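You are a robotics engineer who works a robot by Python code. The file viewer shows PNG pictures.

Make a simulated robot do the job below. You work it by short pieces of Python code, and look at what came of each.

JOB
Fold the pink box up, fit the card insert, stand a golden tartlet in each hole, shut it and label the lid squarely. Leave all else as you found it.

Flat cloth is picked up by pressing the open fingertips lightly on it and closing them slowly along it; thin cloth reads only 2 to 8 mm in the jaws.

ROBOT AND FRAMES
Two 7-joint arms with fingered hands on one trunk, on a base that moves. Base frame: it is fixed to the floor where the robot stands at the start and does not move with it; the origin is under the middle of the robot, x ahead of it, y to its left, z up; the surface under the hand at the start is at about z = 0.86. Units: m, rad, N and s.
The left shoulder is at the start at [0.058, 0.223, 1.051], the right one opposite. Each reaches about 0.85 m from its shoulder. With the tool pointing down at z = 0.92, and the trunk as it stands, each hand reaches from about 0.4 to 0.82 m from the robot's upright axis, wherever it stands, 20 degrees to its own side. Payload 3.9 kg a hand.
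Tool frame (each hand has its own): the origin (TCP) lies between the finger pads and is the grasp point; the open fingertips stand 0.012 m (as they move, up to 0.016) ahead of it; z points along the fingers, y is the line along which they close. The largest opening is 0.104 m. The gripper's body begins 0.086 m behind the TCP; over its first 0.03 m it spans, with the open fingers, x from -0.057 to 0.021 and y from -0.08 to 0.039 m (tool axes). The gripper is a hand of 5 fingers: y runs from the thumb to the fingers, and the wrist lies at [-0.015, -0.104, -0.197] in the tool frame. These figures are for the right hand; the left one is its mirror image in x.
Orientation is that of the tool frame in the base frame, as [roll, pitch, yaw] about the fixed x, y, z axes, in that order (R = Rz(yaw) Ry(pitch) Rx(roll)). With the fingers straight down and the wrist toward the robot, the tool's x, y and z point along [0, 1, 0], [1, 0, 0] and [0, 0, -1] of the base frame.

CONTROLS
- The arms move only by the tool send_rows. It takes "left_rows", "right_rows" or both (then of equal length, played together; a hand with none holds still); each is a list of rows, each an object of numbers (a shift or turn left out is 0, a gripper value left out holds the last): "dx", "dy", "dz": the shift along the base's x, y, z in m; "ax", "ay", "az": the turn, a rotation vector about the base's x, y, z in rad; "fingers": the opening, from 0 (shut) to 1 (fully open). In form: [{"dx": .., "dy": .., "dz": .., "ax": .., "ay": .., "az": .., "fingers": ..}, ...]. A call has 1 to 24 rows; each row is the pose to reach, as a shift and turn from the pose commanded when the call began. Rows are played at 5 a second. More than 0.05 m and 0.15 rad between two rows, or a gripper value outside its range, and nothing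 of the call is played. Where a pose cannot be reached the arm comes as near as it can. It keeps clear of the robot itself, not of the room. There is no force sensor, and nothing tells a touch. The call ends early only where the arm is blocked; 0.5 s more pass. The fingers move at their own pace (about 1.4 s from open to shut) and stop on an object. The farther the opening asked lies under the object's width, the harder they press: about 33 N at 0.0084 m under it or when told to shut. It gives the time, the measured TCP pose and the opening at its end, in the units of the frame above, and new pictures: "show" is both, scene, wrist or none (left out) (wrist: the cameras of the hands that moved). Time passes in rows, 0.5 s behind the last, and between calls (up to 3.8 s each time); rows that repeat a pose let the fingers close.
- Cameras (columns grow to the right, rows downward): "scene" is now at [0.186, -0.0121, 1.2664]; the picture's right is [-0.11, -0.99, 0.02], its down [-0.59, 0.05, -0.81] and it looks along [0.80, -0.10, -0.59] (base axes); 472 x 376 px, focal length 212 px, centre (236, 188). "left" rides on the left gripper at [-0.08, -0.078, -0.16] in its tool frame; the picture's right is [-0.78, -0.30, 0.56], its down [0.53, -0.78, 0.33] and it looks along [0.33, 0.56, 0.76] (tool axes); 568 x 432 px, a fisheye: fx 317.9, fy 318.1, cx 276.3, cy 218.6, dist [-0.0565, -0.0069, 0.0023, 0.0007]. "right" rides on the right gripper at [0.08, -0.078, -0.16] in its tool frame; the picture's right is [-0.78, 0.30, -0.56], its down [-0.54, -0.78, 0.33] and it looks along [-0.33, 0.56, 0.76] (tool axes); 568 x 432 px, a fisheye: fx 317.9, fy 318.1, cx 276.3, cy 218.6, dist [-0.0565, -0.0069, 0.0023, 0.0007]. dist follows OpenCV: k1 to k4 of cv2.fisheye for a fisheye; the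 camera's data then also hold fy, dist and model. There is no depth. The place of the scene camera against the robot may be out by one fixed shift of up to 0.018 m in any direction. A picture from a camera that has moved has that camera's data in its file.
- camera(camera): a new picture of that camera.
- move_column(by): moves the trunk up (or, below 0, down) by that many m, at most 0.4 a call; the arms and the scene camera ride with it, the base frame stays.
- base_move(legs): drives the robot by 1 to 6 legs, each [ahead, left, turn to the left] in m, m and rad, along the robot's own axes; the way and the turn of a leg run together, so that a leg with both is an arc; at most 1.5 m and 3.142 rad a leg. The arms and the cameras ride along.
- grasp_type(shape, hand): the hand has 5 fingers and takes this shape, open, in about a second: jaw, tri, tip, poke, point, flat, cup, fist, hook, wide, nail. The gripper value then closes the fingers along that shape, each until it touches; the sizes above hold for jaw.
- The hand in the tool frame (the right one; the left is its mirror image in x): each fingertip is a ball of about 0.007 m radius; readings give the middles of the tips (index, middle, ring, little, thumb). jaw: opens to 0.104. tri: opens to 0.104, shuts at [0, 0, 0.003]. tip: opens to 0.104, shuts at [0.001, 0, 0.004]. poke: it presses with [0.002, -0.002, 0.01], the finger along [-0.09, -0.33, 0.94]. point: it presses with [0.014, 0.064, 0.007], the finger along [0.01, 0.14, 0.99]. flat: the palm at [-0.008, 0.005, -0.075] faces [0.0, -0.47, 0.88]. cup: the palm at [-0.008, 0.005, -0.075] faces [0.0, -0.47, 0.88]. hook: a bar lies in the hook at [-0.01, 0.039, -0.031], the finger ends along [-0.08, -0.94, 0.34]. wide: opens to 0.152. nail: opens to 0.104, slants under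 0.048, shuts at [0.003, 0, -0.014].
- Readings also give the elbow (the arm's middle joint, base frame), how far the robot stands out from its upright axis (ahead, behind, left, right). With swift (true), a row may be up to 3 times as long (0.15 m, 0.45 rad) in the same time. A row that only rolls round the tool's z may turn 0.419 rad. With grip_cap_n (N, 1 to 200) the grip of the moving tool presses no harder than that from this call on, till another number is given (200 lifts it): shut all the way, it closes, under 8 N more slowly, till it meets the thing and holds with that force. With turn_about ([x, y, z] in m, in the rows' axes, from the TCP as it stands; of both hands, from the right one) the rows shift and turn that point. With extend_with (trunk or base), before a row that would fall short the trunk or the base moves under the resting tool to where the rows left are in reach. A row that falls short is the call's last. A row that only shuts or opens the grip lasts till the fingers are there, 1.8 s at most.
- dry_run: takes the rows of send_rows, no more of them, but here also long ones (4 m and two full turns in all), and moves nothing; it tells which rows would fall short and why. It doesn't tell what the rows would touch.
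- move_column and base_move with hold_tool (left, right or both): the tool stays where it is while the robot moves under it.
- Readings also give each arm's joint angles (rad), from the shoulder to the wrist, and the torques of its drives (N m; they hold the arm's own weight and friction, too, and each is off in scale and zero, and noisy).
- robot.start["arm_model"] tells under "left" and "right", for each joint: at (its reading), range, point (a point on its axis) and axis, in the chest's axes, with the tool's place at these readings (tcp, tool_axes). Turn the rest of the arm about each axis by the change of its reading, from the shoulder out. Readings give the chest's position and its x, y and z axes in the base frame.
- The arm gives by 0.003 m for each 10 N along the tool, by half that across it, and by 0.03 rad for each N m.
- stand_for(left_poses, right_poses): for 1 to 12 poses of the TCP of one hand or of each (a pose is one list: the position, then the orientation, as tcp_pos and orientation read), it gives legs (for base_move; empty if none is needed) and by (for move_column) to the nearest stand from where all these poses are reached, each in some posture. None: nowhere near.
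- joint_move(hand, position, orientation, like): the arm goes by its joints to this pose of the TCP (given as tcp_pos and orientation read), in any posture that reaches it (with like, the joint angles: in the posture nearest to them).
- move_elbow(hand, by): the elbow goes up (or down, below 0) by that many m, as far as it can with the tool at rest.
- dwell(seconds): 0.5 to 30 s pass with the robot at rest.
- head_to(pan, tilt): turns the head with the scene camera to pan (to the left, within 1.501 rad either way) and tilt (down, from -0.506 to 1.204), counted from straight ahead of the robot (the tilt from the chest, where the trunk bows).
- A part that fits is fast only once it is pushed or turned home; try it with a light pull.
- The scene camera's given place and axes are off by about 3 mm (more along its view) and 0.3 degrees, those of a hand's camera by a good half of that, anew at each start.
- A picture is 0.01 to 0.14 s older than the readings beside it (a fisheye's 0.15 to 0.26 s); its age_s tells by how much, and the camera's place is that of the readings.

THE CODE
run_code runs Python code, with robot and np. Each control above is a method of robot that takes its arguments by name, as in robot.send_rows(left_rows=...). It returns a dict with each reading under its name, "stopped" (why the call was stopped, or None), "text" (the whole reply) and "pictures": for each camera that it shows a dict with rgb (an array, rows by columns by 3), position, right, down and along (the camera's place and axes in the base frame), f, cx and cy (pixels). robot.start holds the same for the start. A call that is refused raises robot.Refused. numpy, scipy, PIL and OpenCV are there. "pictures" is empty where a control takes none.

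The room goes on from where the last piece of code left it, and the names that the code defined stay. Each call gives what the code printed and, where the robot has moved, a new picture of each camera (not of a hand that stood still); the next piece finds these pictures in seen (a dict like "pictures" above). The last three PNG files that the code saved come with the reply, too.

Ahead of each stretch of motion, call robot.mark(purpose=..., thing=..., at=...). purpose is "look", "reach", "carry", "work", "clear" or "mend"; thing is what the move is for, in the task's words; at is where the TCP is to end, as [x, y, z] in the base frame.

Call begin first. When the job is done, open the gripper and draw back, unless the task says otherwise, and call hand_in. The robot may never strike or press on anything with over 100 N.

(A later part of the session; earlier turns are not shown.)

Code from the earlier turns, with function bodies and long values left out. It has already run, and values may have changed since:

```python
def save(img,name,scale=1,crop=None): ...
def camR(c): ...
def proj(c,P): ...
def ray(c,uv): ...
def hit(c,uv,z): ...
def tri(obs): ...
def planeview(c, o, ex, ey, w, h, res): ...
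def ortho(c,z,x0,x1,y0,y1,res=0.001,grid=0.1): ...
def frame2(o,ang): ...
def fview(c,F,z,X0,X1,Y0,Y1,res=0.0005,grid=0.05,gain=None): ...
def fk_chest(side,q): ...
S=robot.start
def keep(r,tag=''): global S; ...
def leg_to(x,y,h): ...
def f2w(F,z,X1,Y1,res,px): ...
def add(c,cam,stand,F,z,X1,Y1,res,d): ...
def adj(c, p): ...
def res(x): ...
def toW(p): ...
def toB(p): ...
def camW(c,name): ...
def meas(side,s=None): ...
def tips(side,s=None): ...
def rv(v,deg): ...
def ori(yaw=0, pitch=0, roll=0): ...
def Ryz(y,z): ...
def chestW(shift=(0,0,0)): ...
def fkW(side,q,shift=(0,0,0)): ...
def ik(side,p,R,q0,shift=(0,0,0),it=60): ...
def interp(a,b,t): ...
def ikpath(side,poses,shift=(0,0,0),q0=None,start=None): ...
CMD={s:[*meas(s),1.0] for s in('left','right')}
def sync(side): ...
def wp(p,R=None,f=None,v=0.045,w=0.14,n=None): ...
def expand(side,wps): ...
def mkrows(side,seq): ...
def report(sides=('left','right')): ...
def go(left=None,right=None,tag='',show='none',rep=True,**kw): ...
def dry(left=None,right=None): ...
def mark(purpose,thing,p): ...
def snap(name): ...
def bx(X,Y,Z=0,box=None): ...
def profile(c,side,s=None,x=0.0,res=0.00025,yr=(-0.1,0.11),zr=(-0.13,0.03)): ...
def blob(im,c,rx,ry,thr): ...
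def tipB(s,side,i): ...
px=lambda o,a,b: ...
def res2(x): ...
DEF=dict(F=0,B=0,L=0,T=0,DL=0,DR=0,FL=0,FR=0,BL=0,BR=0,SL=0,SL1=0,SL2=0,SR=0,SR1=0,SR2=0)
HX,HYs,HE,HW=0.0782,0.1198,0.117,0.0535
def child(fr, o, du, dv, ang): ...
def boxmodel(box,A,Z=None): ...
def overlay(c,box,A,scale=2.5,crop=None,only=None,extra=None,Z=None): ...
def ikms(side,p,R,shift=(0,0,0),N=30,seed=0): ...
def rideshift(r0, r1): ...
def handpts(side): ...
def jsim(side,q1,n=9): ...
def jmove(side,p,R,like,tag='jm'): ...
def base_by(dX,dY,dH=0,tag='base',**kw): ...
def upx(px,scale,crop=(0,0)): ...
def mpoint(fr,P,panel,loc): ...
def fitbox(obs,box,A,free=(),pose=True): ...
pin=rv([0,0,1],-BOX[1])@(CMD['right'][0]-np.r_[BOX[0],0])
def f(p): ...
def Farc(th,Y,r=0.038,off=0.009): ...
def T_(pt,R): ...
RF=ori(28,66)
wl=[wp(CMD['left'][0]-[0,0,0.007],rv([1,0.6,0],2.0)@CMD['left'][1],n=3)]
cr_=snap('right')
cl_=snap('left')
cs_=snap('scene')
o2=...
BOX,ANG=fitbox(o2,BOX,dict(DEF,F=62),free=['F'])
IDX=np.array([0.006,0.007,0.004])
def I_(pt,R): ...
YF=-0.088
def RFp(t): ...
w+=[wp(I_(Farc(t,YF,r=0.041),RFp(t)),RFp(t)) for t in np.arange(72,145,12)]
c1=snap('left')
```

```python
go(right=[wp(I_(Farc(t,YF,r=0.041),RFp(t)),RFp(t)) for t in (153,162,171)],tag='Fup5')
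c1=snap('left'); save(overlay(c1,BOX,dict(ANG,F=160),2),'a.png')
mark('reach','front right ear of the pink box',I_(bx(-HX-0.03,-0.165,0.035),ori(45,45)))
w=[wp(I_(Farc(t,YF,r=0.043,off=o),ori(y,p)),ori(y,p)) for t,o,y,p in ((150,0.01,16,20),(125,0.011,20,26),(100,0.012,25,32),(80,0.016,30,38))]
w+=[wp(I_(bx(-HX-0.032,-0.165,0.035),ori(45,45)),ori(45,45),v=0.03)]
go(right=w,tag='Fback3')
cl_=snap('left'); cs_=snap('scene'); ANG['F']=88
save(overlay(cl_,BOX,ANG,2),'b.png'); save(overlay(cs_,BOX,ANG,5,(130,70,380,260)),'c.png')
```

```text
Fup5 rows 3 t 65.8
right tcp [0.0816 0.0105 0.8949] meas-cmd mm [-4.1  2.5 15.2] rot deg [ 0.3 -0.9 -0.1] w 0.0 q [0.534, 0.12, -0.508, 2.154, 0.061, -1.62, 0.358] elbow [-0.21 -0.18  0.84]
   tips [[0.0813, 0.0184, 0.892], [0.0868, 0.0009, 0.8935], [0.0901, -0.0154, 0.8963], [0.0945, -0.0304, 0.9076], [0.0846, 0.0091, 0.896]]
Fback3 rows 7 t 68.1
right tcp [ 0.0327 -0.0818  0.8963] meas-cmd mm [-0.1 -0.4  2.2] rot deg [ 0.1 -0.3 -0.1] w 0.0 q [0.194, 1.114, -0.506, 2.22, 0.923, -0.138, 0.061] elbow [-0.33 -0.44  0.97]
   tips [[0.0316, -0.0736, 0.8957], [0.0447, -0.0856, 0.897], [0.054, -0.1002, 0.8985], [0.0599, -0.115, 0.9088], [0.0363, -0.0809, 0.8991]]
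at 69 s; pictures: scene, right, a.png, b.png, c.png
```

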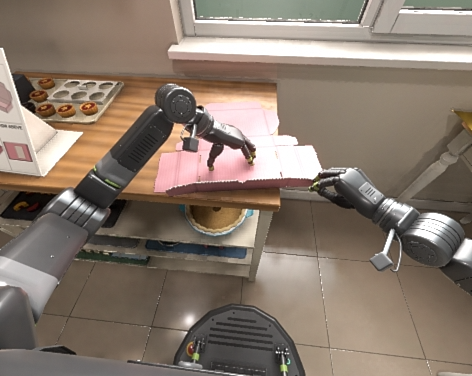

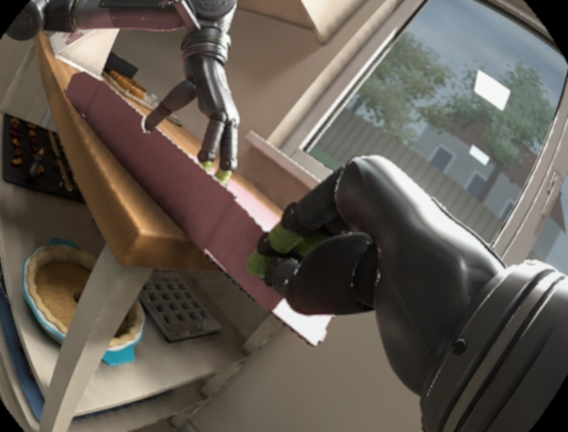

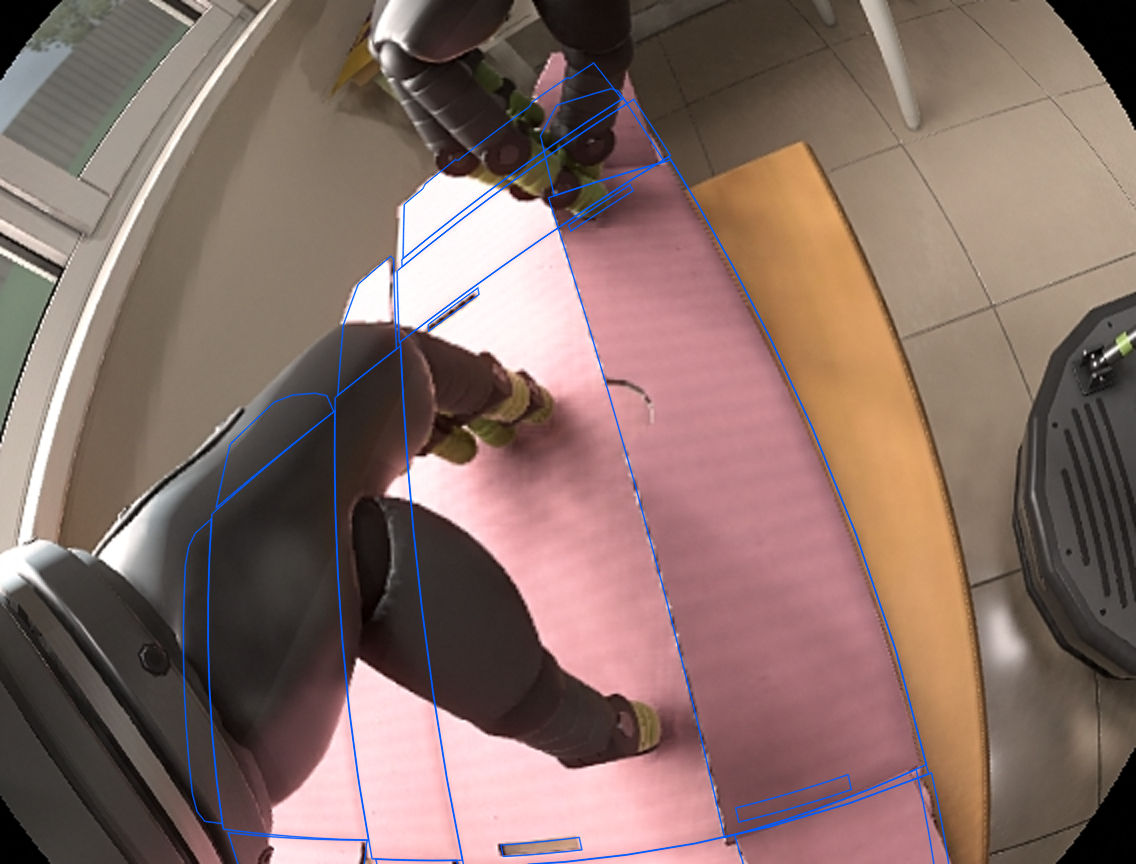

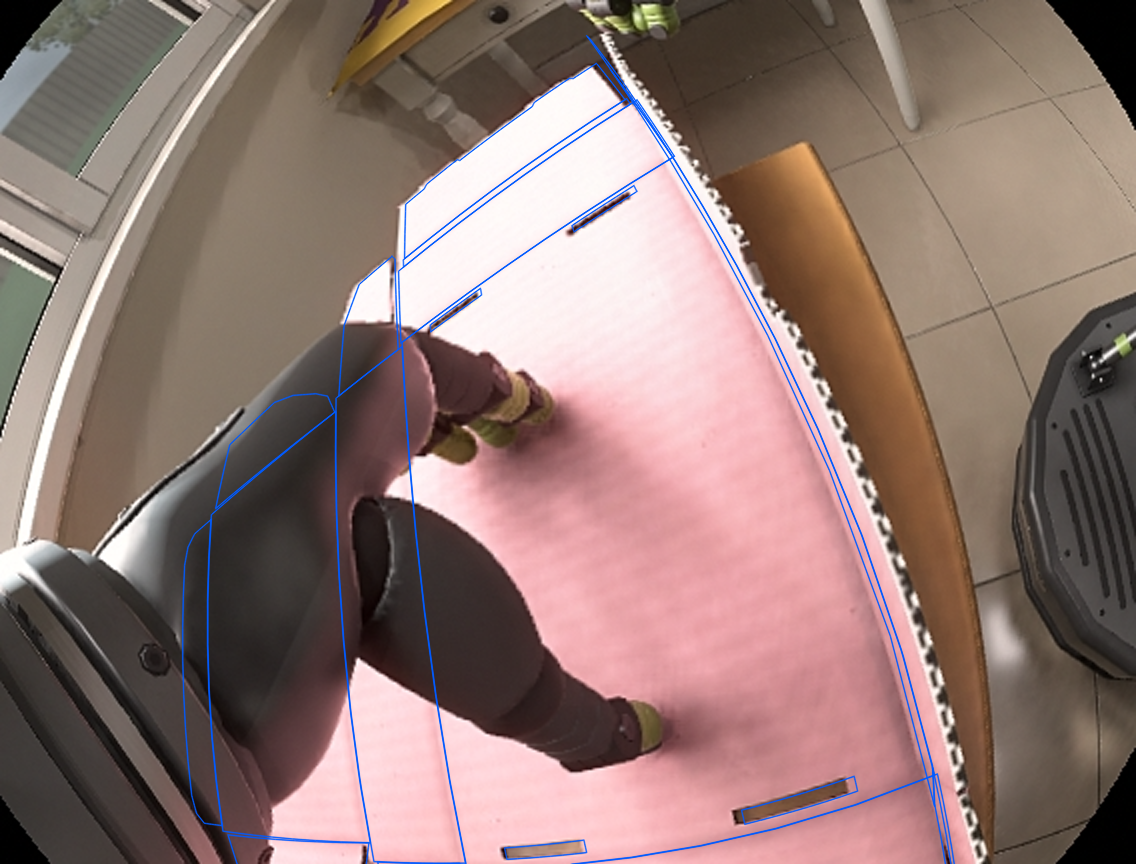

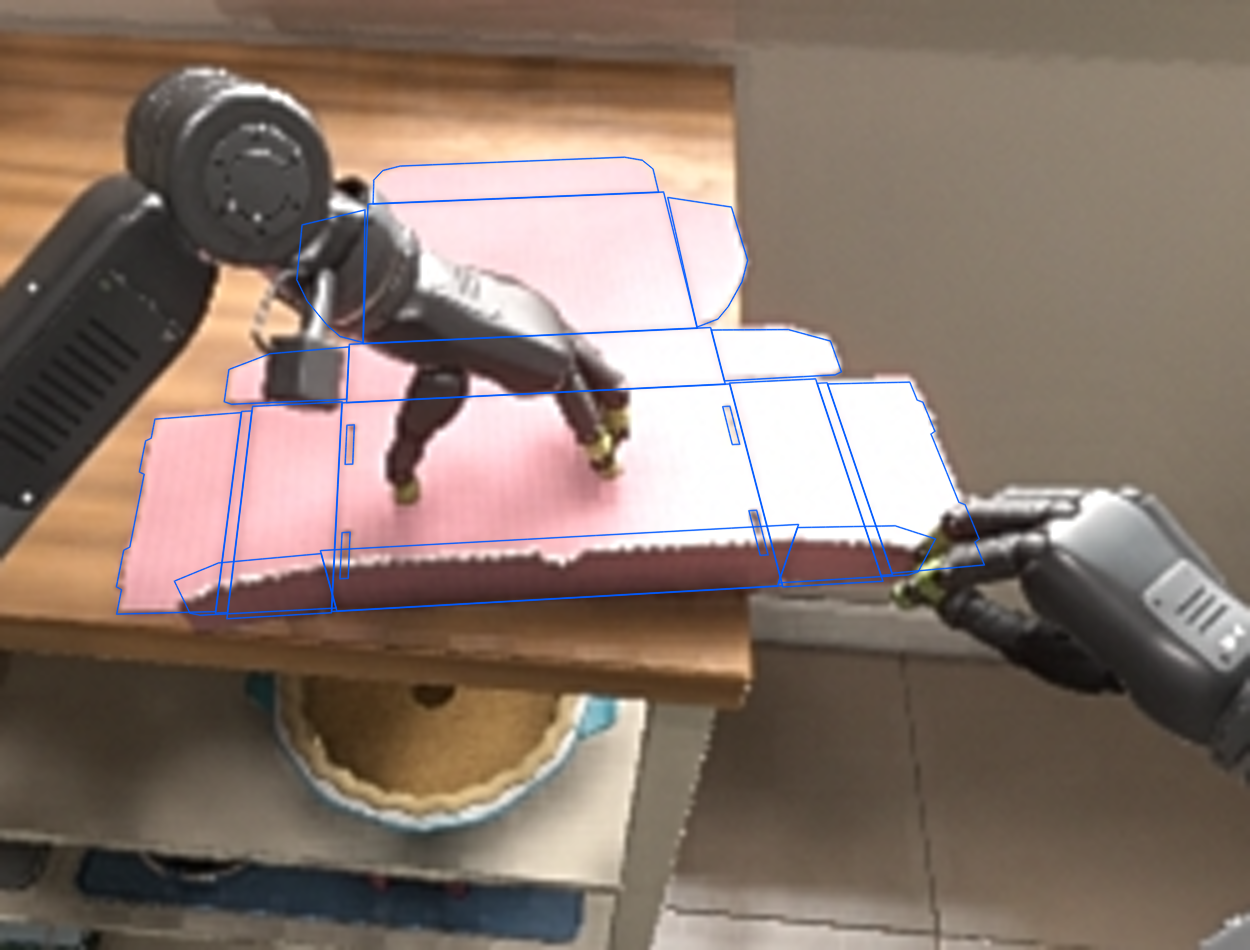

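```python
k=(130,70)
o2=[(cl_,'slot2',None,upx((791,802),2)),(cl_,'slot0',None,upx((542,850),2)),(cl_,'slot3',None,upx((600,213),2)),(cl_,'F',(HW,0.012),upx((783,312),2)),(cs_,'F',(HW,0.012),upx((541,554),5,k)),(cs_,'FL',3,upx((180,603),5,k)),(cs_,'SR2',-2,upx((912,377),5,k))]
BOX,ANG=fitbox(o2,BOX,dict(DEF,F=80),free=['F','FL'])
def ppt(panel,a,b,off,**ang):
    fr=boxmodel(BOX,{**ANG,**ang})[1][panel]; return fr[0]+a*fr[1]+b*fr[2]-off*fr[3]
def Rear(ph): return ori(BOX[1]+np.interp(ph,[0,90,150],[38,72,88]),38)
w=[wp(I_(ppt('FR',0.046,0.029,0.01,FR=ph),Rear(ph)),Rear(ph)) for ph in list(np.arange(0,151,15))+[160]]
mark('work','front right ear of the pink box',w[-1]['p'])
dry(right=[w[0],w[6],w[-1]])
go(right=w,tag='earFR')
c1=snap('left'); save(overlay(c1,BOX,dict(ANG,FR=150),2),'a.png')
mark('clear','front right ear of the pink box',bx(0.02,-0.24,0.09))
w=[wp(I_(ppt('FR',0.046,0.029,o,FR=ph),Rear(ph)),Rear(ph)) for ph,o in ((135,0.01),(110,0.01),(85,0.012),(70,0.025))]+[wp(bx(0.02,-0.25,0.09),ori(70,45))]
go(right=w,tag='earFRback')
cl_=snap('left'); cs_=snap('scene'); ANG['FR']=80
save(overlay(cl_,BOX,ANG,2),'b.png'); save(overlay(cs_,BOX,ANG,5,(130,70,380,260)),'c.png')
```

```text
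fit [array([0.1181, 0.1092]), np.float64(9.28561946105033)] {'F': 79.8, 'FL': -7.0} res [0.9 1.6 1.2 1.9 1.3 1.4 0.9]
every row is in reach
right fingertips at the last pose, as now bent (base frame): [[0.424, -0.274, 0.893], [0.438, -0.284, 0.895], [0.451, -0.296, 0.897], [0.46, -0.309, 0.908], [0.429, -0.28, 0.897]]
earFR rows 12 t 71.9
right tcp [0.0809 0.0167 0.8942] meas-cmd mm [1.2 0.3 0.2] rot deg [0.  0.1 0. ] w 0.0 q [0.942, 0.583, -0.831, 1.405, 2.175, -1.213, -1.297] elbow [-0.14 -0.32  0.95]
   tips [[0.0735, 0.0193, 0.8933], [0.0901, 0.0248, 0.8948], [0.1085, 0.0226, 0.896], [0.1237, 0.0196, 0.907], [0.082, 0.0213, 0.8986]]
earFRback rows 7 t 74.2
right tcp [ 0.1767 -0.1319  0.9567] meas-cmd mm [-1.5  2.4  5.5] rot deg [-0.1  0.   0.1] w 0.0 q [0.923, 0.798, -0.627, 1.3, 2.29, -1.066, -1.267] elbow [-0.18 -0.38  0.98]
   tips [[0.1713, -0.1261, 0.9562], [0.1886, -0.1291, 0.9582], [0.2038, -0.1395, 0.9588], [0.2155, -0.1503, 0.9692], [0.1781, -0.1291, 0.9618]]
at 75 s; pictures: scene, right, a.png, b.png, c.png
```

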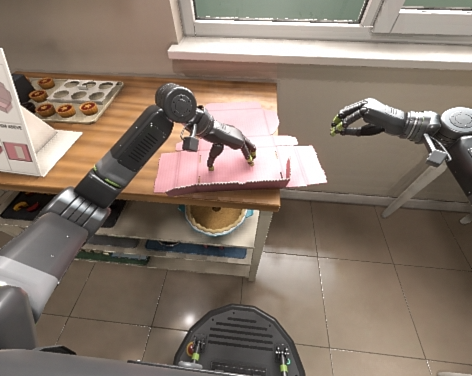

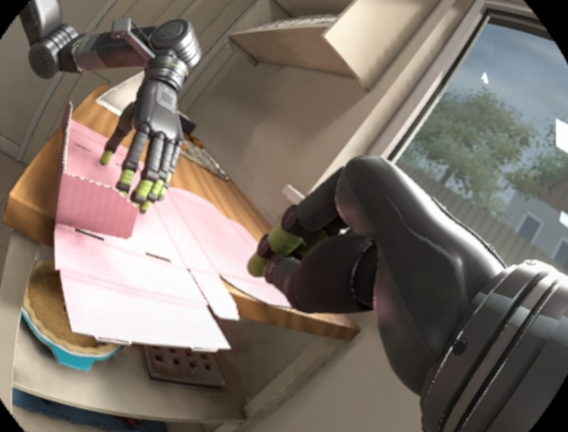

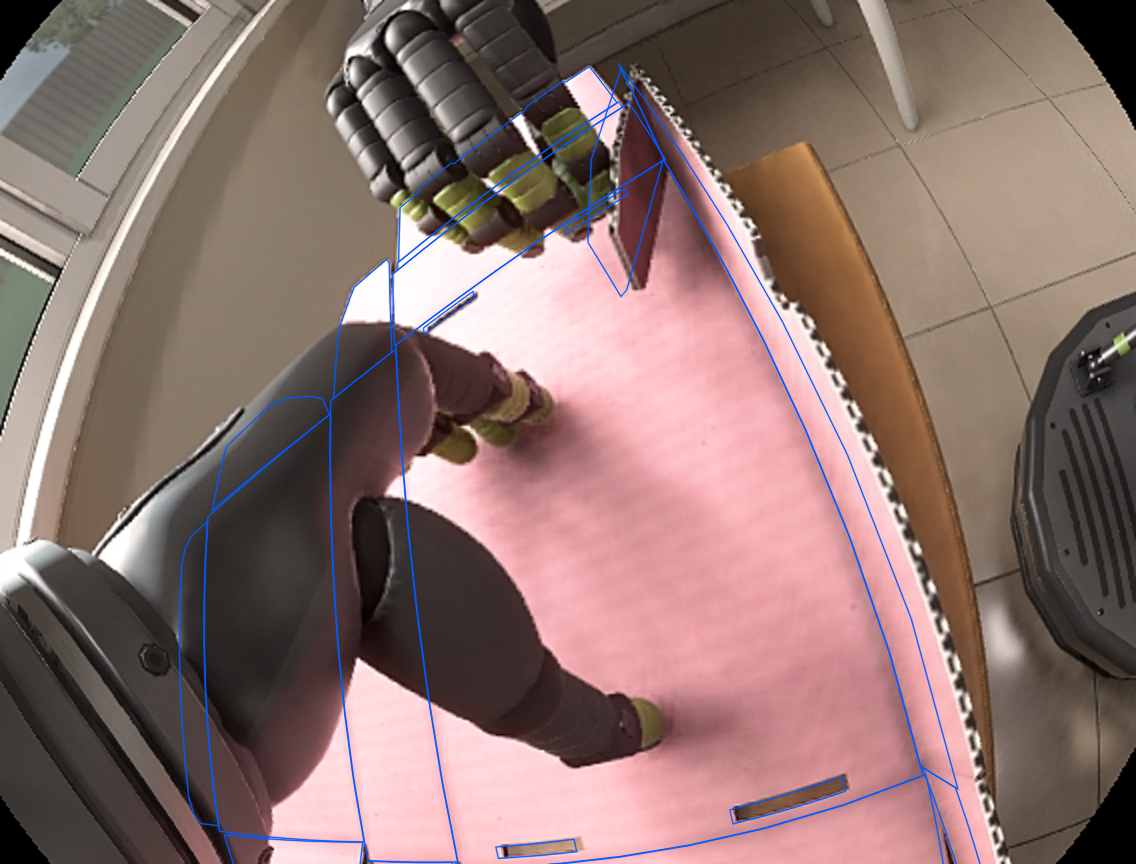

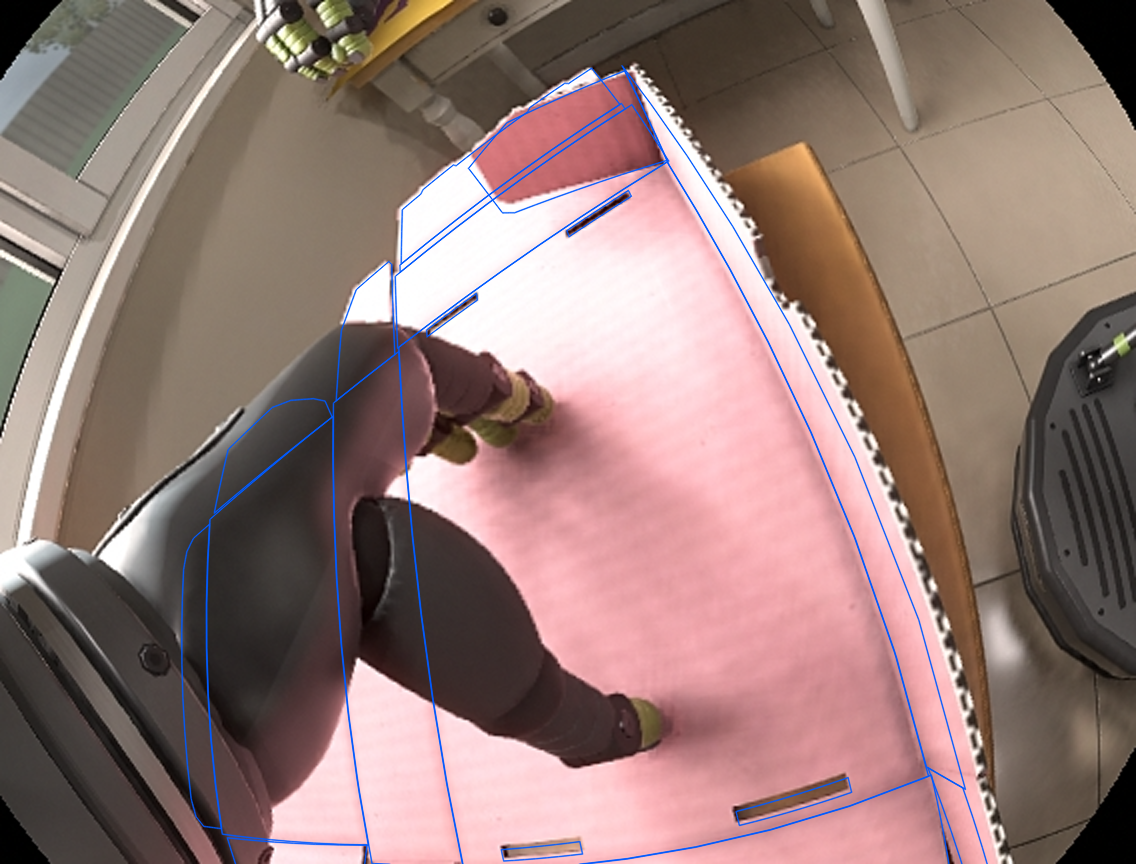

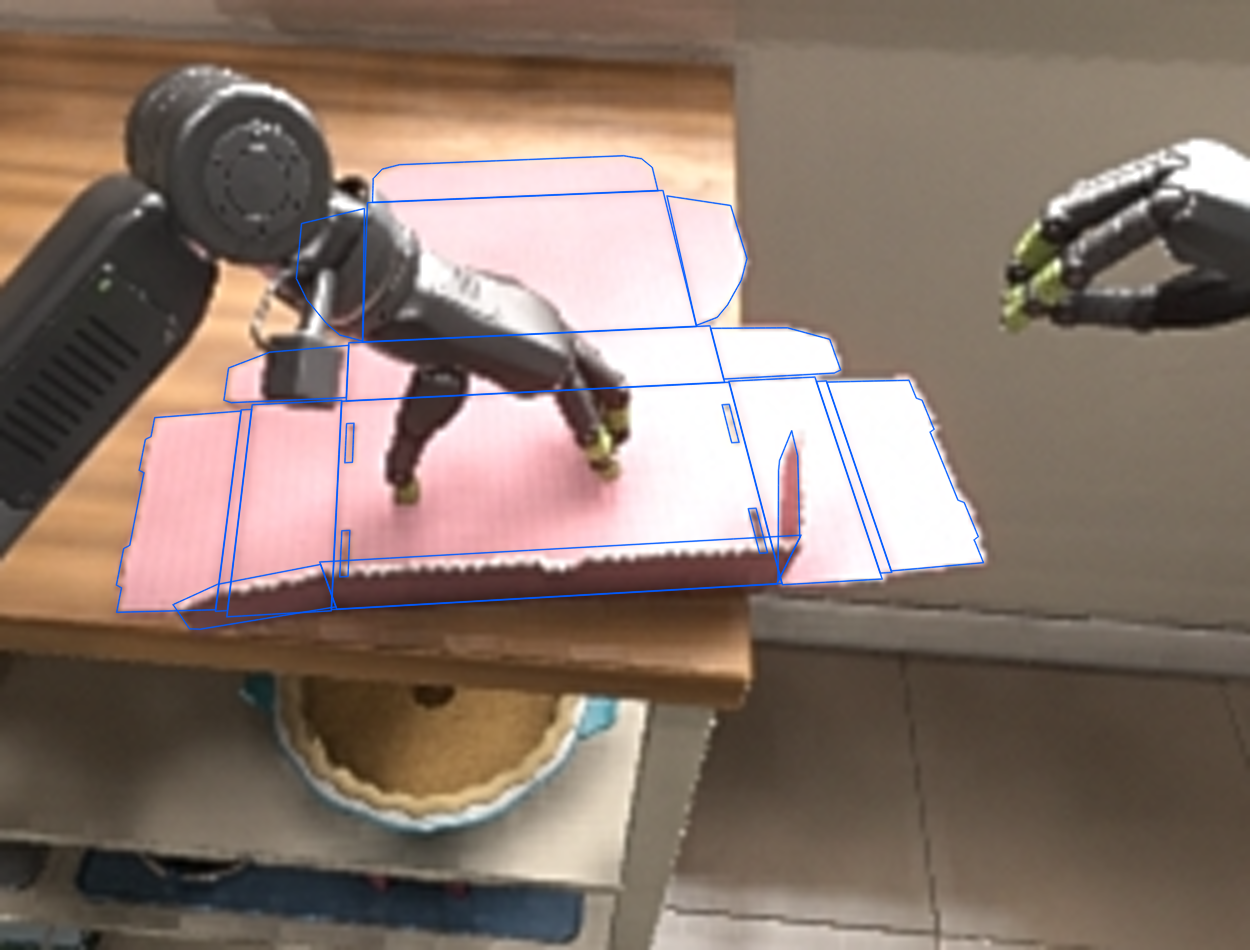

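```python
ANG.update(F=77,FR=78,FL=-5)
B4=[np.array([0.10,0.095]),-30.0]
def Fgrip(box,Y,r=0.034,F=77):
    t=np.radians(F); return bx(-HX-r*np.cos(t),Y,0.001+r*np.sin(t),box), ori(box[1],90-F)
pg,Rg=Fgrip(BOX,-0.07); pg2,Rg2=Fgrip(B4,-0.07)
Rh=ori(B4[1],12,0); ph=bx(-0.03,-0.08,0.009,B4)-Rh@np.array([-0.006,0.048,0.004])
ikpath('left',[(pg-Rg[:,2]*0.05,Rg),(pg,Rg),(pg2,Rg2),(ph,Rh)])
pc=meas('left')[0]
w=[wp(pc+[0,0,0.008],n=2),wp(pc+[-0.005,-0.01,0.06],ori(-65),0.8,v=0.03),wp(pg-Rg[:,2]*0.05,Rg,0.4),wp(pg,v=0.025)]
dry(left=w+[wp(pg2,Rg2),wp(ph,Rh)])
mark('reach','front wall of the pink box',pg)
go(left=w,tag='LtoF')
cl_=snap('left'); save(overlay(cl_,BOX,ANG,2),'a.png')
```

```text
left err 0.000 margin 0.22 q [ 1.91  0.09 -1.82  2.01  0.95 -1.69  2.1 ] elbow [-0.05  0.3   1.2 ] wrist [-0.11  0.02  1.11]
left err 0.000 margin 0.32 q [ 1.84  0.07 -1.93  1.96  0.85 -1.63  2.15] elbow [-0.04  0.29  1.18] wrist [-0.1   0.02  1.06]
left err 0.000 margin 0.15 q [ 1.95  0.5  -2.11  2.37  0.49 -1.08  1.78] elbow [-0.08  0.43  1.2 ] wrist [-0.13  0.16  1.06]
left err 0.000 margin 0.16 q [ 1.87  0.46 -2.14  2.3   0.42 -1.08  1.8 ] elbow [-0.07  0.42  1.18] wrist [-0.12  0.15  1.04]
every row is in reach
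left fingertips at the last pose, as now bent (base frame): [[0.413, -0.24, 0.874], [0.43, -0.237, 0.873], [0.445, -0.232, 0.878], [0.459, -0.221, 0.896], [0.386, -0.132, 0.852]]
LtoF rows 16 t 80.6
left tcp [0.0464 0.0289 0.8966] meas-cmd mm [1.7 2.6 1.3] rot deg [ 0.4 -0.   0.2] w 0.0412 q [1.56, 0.14, -1.677, 1.979, 0.632, -1.862, 1.922] elbow [-0.04  0.32  1.09]
   tips [[0.0749, 0.0277, 0.8996], [0.0724, 0.0439, 0.9007], [0.0698, 0.0608, 0.9029], [0.0657, 0.0764, 0.9148], [0.0204, 0.0241, 0.8871]]
at 81 s; pictures: scene, left, a.png
```

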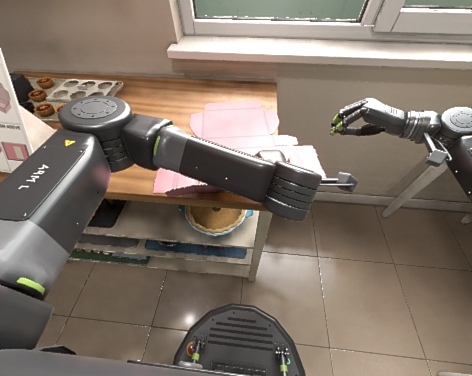

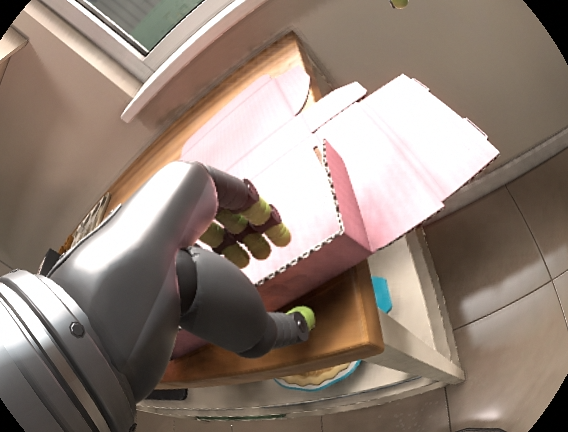

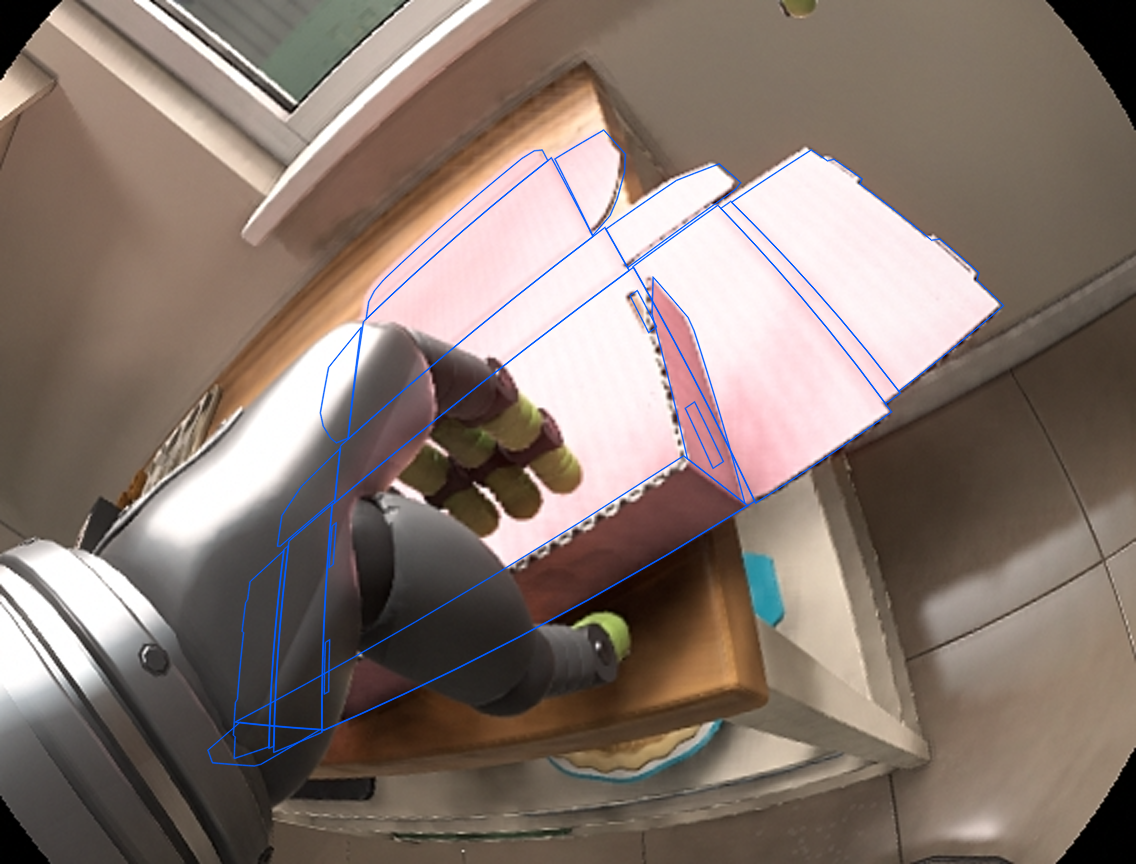

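```python
go(left=[wp(pg,f=0.0)],tag='LpinchF',grip_cap_n=18)
mark('carry','pink box',pg2)
go(left=[wp(pg+[0,0,0.002]),wp(pg2+[0,0,0.002],Rg2,v=0.012,w=0.07),wp(pg2)],tag='turn1')
cl_=snap('left'); cs_=snap('scene')
save(overlay(cl_,B4,ANG,2),'a.png'); save(overlay(cs_,B4,ANG,5,(130,70,380,260)),'b.png')
```

```text
LpinchF rows 1 t 82.5
left tcp [0.0464 0.029  0.8966] meas-cmd mm [1.7 2.7 1.3] rot deg [ 0.3 -0.   0.2] w 0.0 q [1.56, 0.14, -1.676, 1.979, 0.632, -1.862, 1.92] elbow [-0.04  0.32  1.09]
   tips [[0.05, 0.0226, 0.893], [0.0483, 0.0394, 0.8947], [0.0447, 0.0567, 0.8968], [0.0388, 0.0714, 0.9085], [0.0379, 0.0275, 0.8912]]
turn1 rows 12 t 85.5
left tcp [-0.0089  0.0789  0.8966] meas-cmd mm [0.4 1.6 1.3] rot deg [ 0.1 -0.1  0.2] w 0.0 q [1.656, 0.604, -1.805, 2.386, 0.511, -1.244, 1.504] elbow [-0.08  0.46  1.12]
   tips [[-0.0084, 0.069, 0.8926], [-0.0011, 0.0866, 0.8953], [0.0042, 0.1018, 0.8979], [0.0088, 0.1166, 0.9094], [-0.0171, 0.0809, 0.8915]]
at 85 s; pictures: scene, left, a.png, b.png
```

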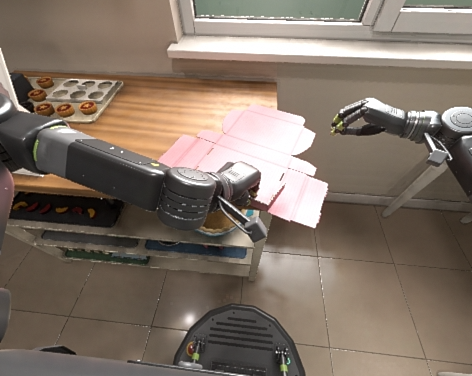

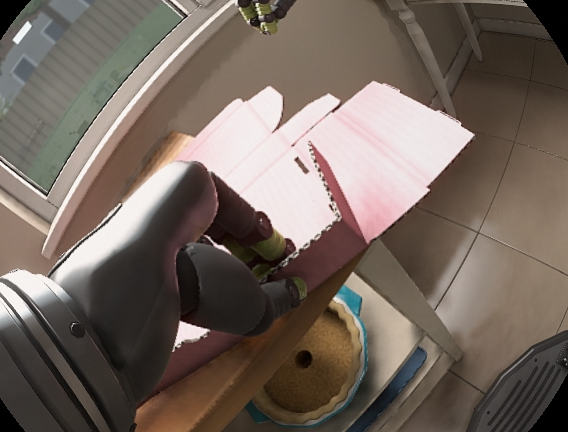

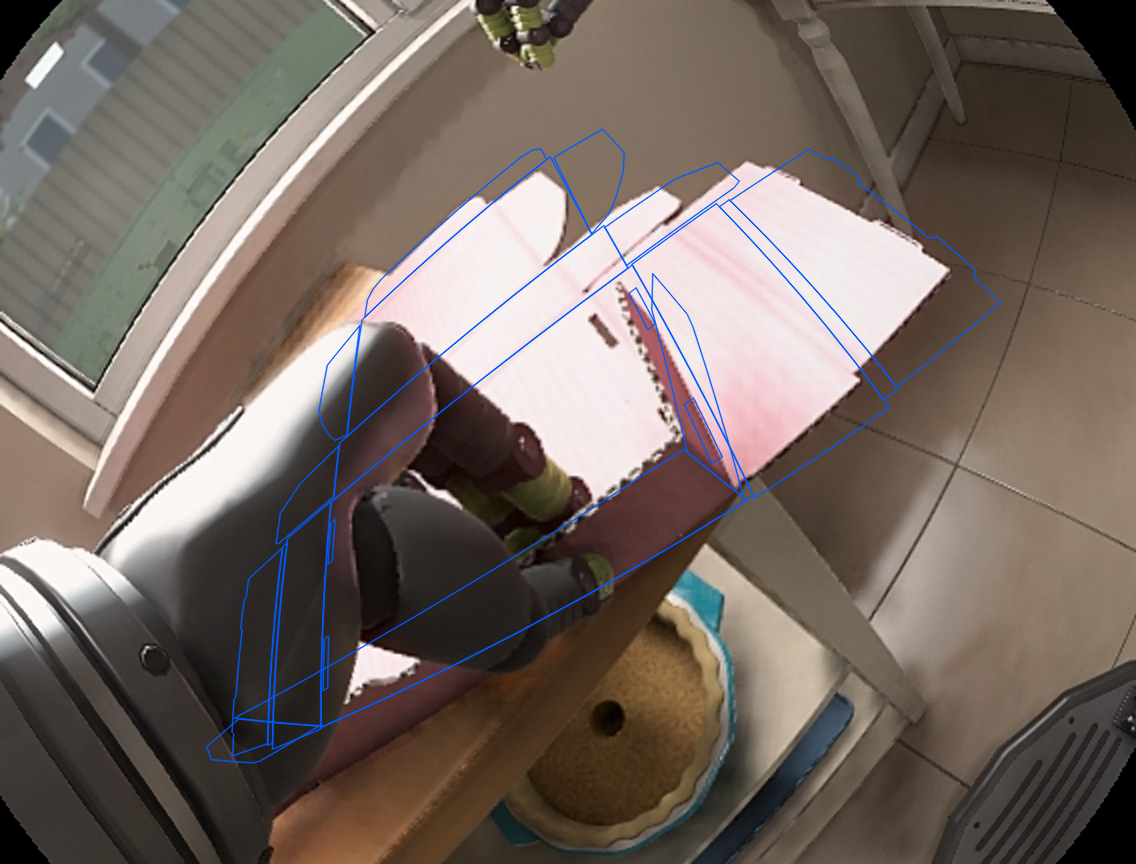

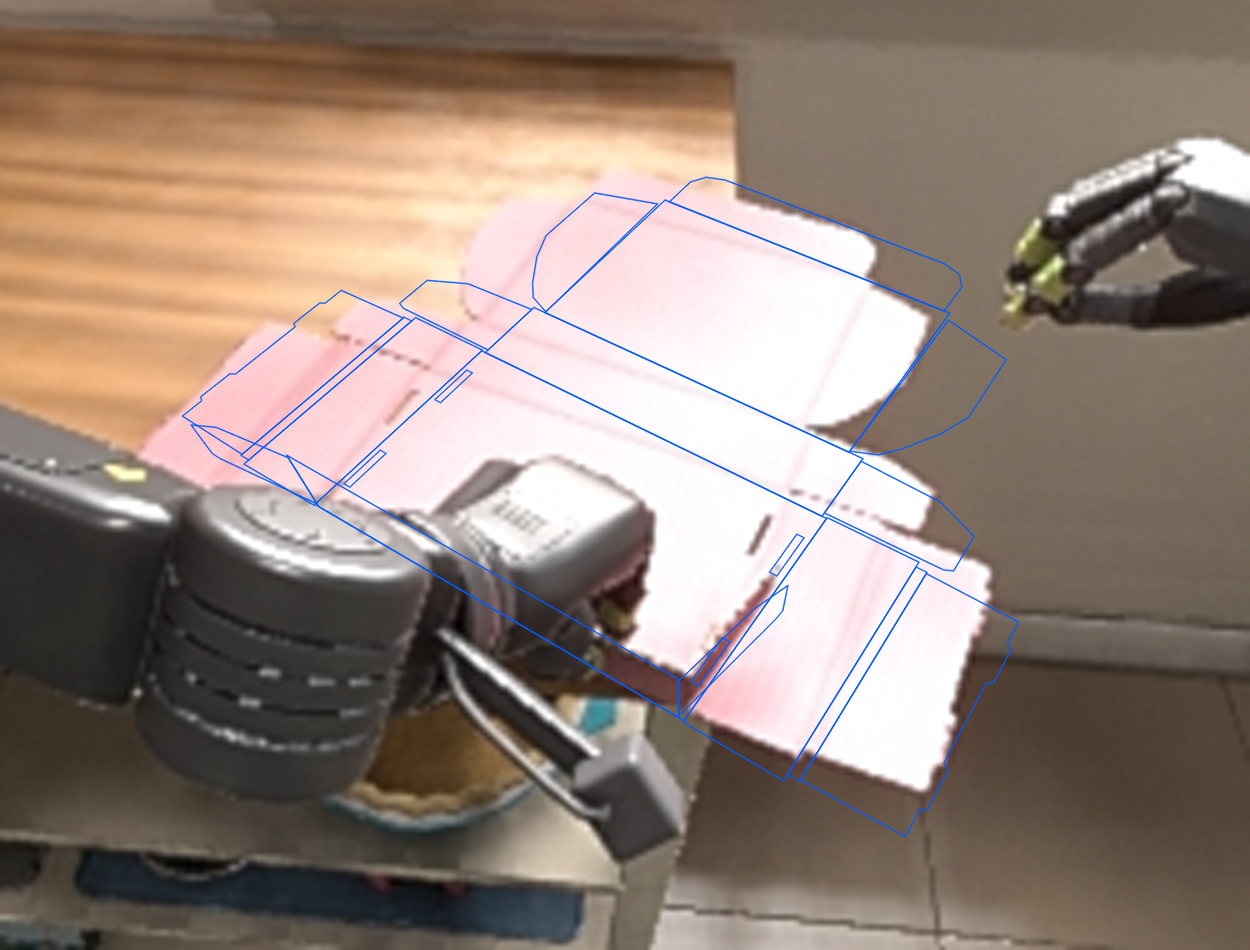

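```python
k=(130,70)
o2=[(cl_,'slot1',None,upx((604,331),2)),(cl_,'SR2',1,upx((948,270),2)),(cl_,'SR2',-2,upx((746,163),2)),(cl_,'SR',1,upx((858,381),2)),(cl_,'DR',5,upx((541,172),2)),(cs_,'slot1',None,upx((759,535),5,k)),(cs_,'slot0',None,upx((403,407),5,k)),(cs_,'SL2',-2,upx((266,322),5,k)),(cs_,'SR2',1,upx((926,792),5,k))]
BOX,_=fitbox(o2,B4,ANG)
mark('reach','back wall of the pink box',bx(0.12,-0.1,-0.01))
r=keep(robot.grasp_type(shape='flat',hand='right'),'flat'); CMD['right'][2]=1.0
print(S['right_fingertips'],S['right_width']); report()
cr_=snap('right'); cs_=snap('scene'); save(cs_,'a.png',6,(280,70,472,200)); save(profile(cr_,'right',x=0.01,yr=(-0.1,0.14)),'b.png',1.2)
```

```text
fit [array([0.095 , 0.1137]), np.float64(-20.546736953244512)] {} res [1.5 0.7 0.9 0.4 0.6 1.3 1.7 1.1 2. ]
[[0.0125, 0.0912, -0.0197], [-0.0111, 0.0986, -0.0132], [-0.0323, 0.0939, -0.0181], [-0.0575, 0.0691, -0.031], [0.0434, 0.0545, -0.045]] 0.0962
left tcp [-0.0091  0.079   0.8966] meas-cmd mm [0.2 1.7 1.3] rot deg [ 0.1 -0.1  0.2] w 0.0 q [1.655, 0.604, -1.805, 2.386, 0.511, -1.244, 1.506] elbow [-0.08  0.46  1.12]
   tips [[-0.0083, 0.0717, 0.8934], [-0.0013, 0.0867, 0.8953], [0.0043, 0.102, 0.8972], [0.0086, 0.1167, 0.9094], [-0.016, 0.0819, 0.8919]]
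right tcp [ 0.1775 -0.1326  0.9554] meas-cmd mm [-0.7  1.6  4.2] rot deg [-0.2  0.2  0.1] w 0.0962 q [0.923, 0.799, -0.625, 1.307, 2.288, -1.063, -1.264] elbow [-0.18 -0.38  0.98]
   tips [[0.1832, -0.0806, 1.0337], [0.2088, -0.0794, 1.0342], [0.2264, -0.093, 1.0343], [0.241, -0.1267, 1.026], [0.1392, -0.1113, 1.0258]]
at 86 s; pictures: scene, right, a.png, b.png
```

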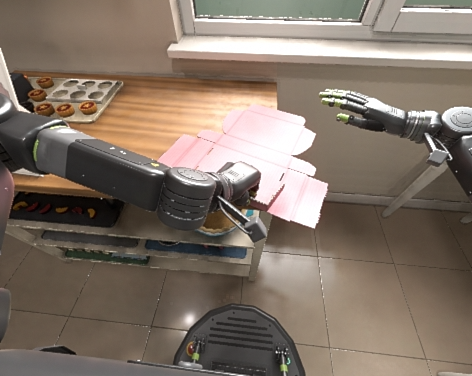

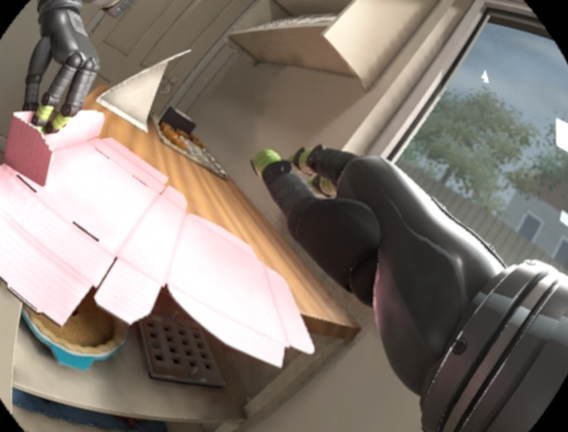

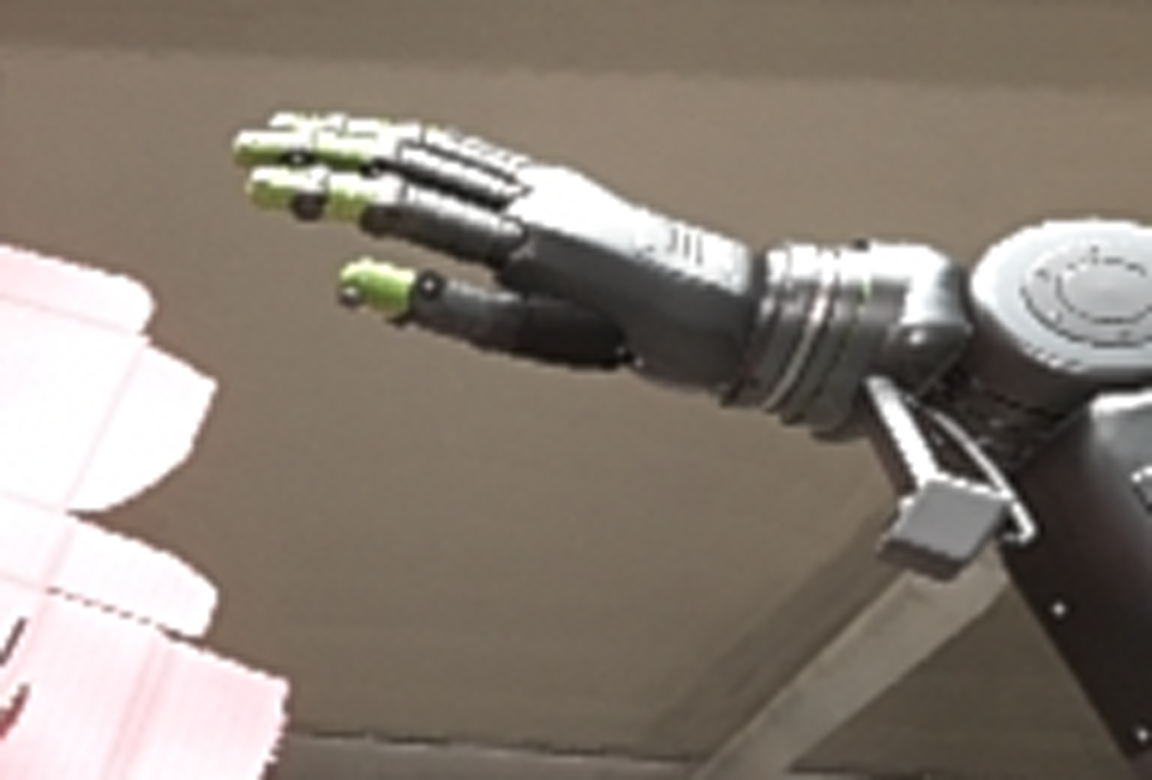

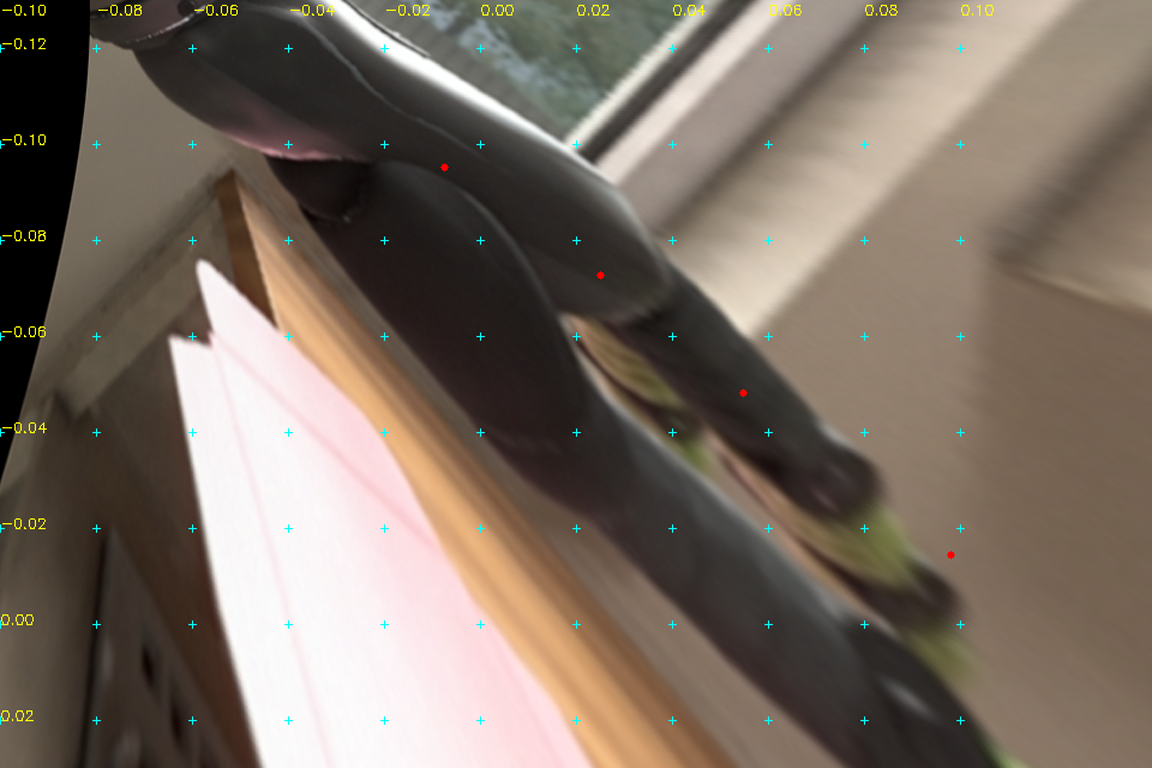

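```python
print(robot.camera(camera='right')['right_fingertips'])
p1=CMD['left'][0]+[0.008,-0.004,0]; R1=rv([0,0,1],-8.5)@CMD['left'][1]
dry(left=[wp(p1,R1)])
mark('carry','pink box',p1)
go(left=[wp(p1,R1,n=4)],tag='turn2')
cl_=snap('left'); cs_=snap('scene')
pin=rv([0,0,1],-BOX[1])@(pg2-np.r_[BOX[0],0]); a=BOX[1]-8.5
BOX=[(p1-rv([0,0,1],a)@pin)[:2],a]; print(BOX)
save(overlay(cl_,BOX,ANG,2),'a.png'); save(overlay(cs_,BOX,ANG,5,(130,70,380,260)),'b.png')
```

```text
Traceback (most recent call last):
  File "code33", line 2, in <module>
    print(robot.camera(camera='right')['right_fingertips'])
          ~~~~~~~~~~~~~~~~~~~~~~~~~~~~^^^^^^^^^^^^^^^^^^^^
KeyError: 'right_fingertips'
at 86 s; pictures: none, as the robot has not moved
```

```python
p1=CMD['left'][0]+[0.008,-0.004,0]; R1=rv([0,0,1],-8.5)@CMD['left'][1]
dry(left=[wp(p1,R1)])
mark('carry','pink box',p1)
go(left=[wp(p1,R1,n=4)],tag='turn2'); print(S['right_fingertips'])
cl_=snap('left'); cs_=snap('scene')
pin=rv([0,0,1],-BOX[1])@(pg2-np.r_[BOX[0],0]); a=BOX[1]-8.5
BOX=[(p1-rv([0,0,1],a)@pin)[:2],a]; print(BOX)
save(overlay(cl_,BOX,ANG,2),'a.png'); save(overlay(cs_,BOX,ANG,5,(130,70,380,260)),'b.png')
```

```text
every row is in reach
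left fingertips at the last pose, as now bent (base frame): [[0.402, -0.189, 0.893], [0.418, -0.185, 0.895], [0.434, -0.18, 0.896], [0.448, -0.175, 0.909], [0.405, -0.176, 0.891]]
turn2 rows 4 t 87.7
left tcp [-0.0029  0.073   0.8976] meas-cmd mm [-1.5 -0.3  2.3] rot deg [-0.   0.   0.1] w 0.0 q [1.677, 0.66, -1.817, 2.337, 0.559, -1.038, 1.344] elbow [-0.09  0.47  1.12]
   tips [[-0.0025, 0.0671, 0.8944], [0.0064, 0.0789, 0.8952], [0.0139, 0.0938, 0.8981], [0.0204, 0.1077, 0.9102], [-0.0088, 0.0786, 0.8928]]
[[0.0112, 0.0962, -0.0244], [-0.0115, 0.1027, -0.0161], [-0.0326, 0.0968, -0.0242], [-0.055, 0.0756, -0.036], [0.0402, 0.0556, -0.0468]]
[array([0.1072, 0.0938]), np.float64(-29.046736953244512)]
at 88 s; pictures: scene, left, a.png, b.png
```

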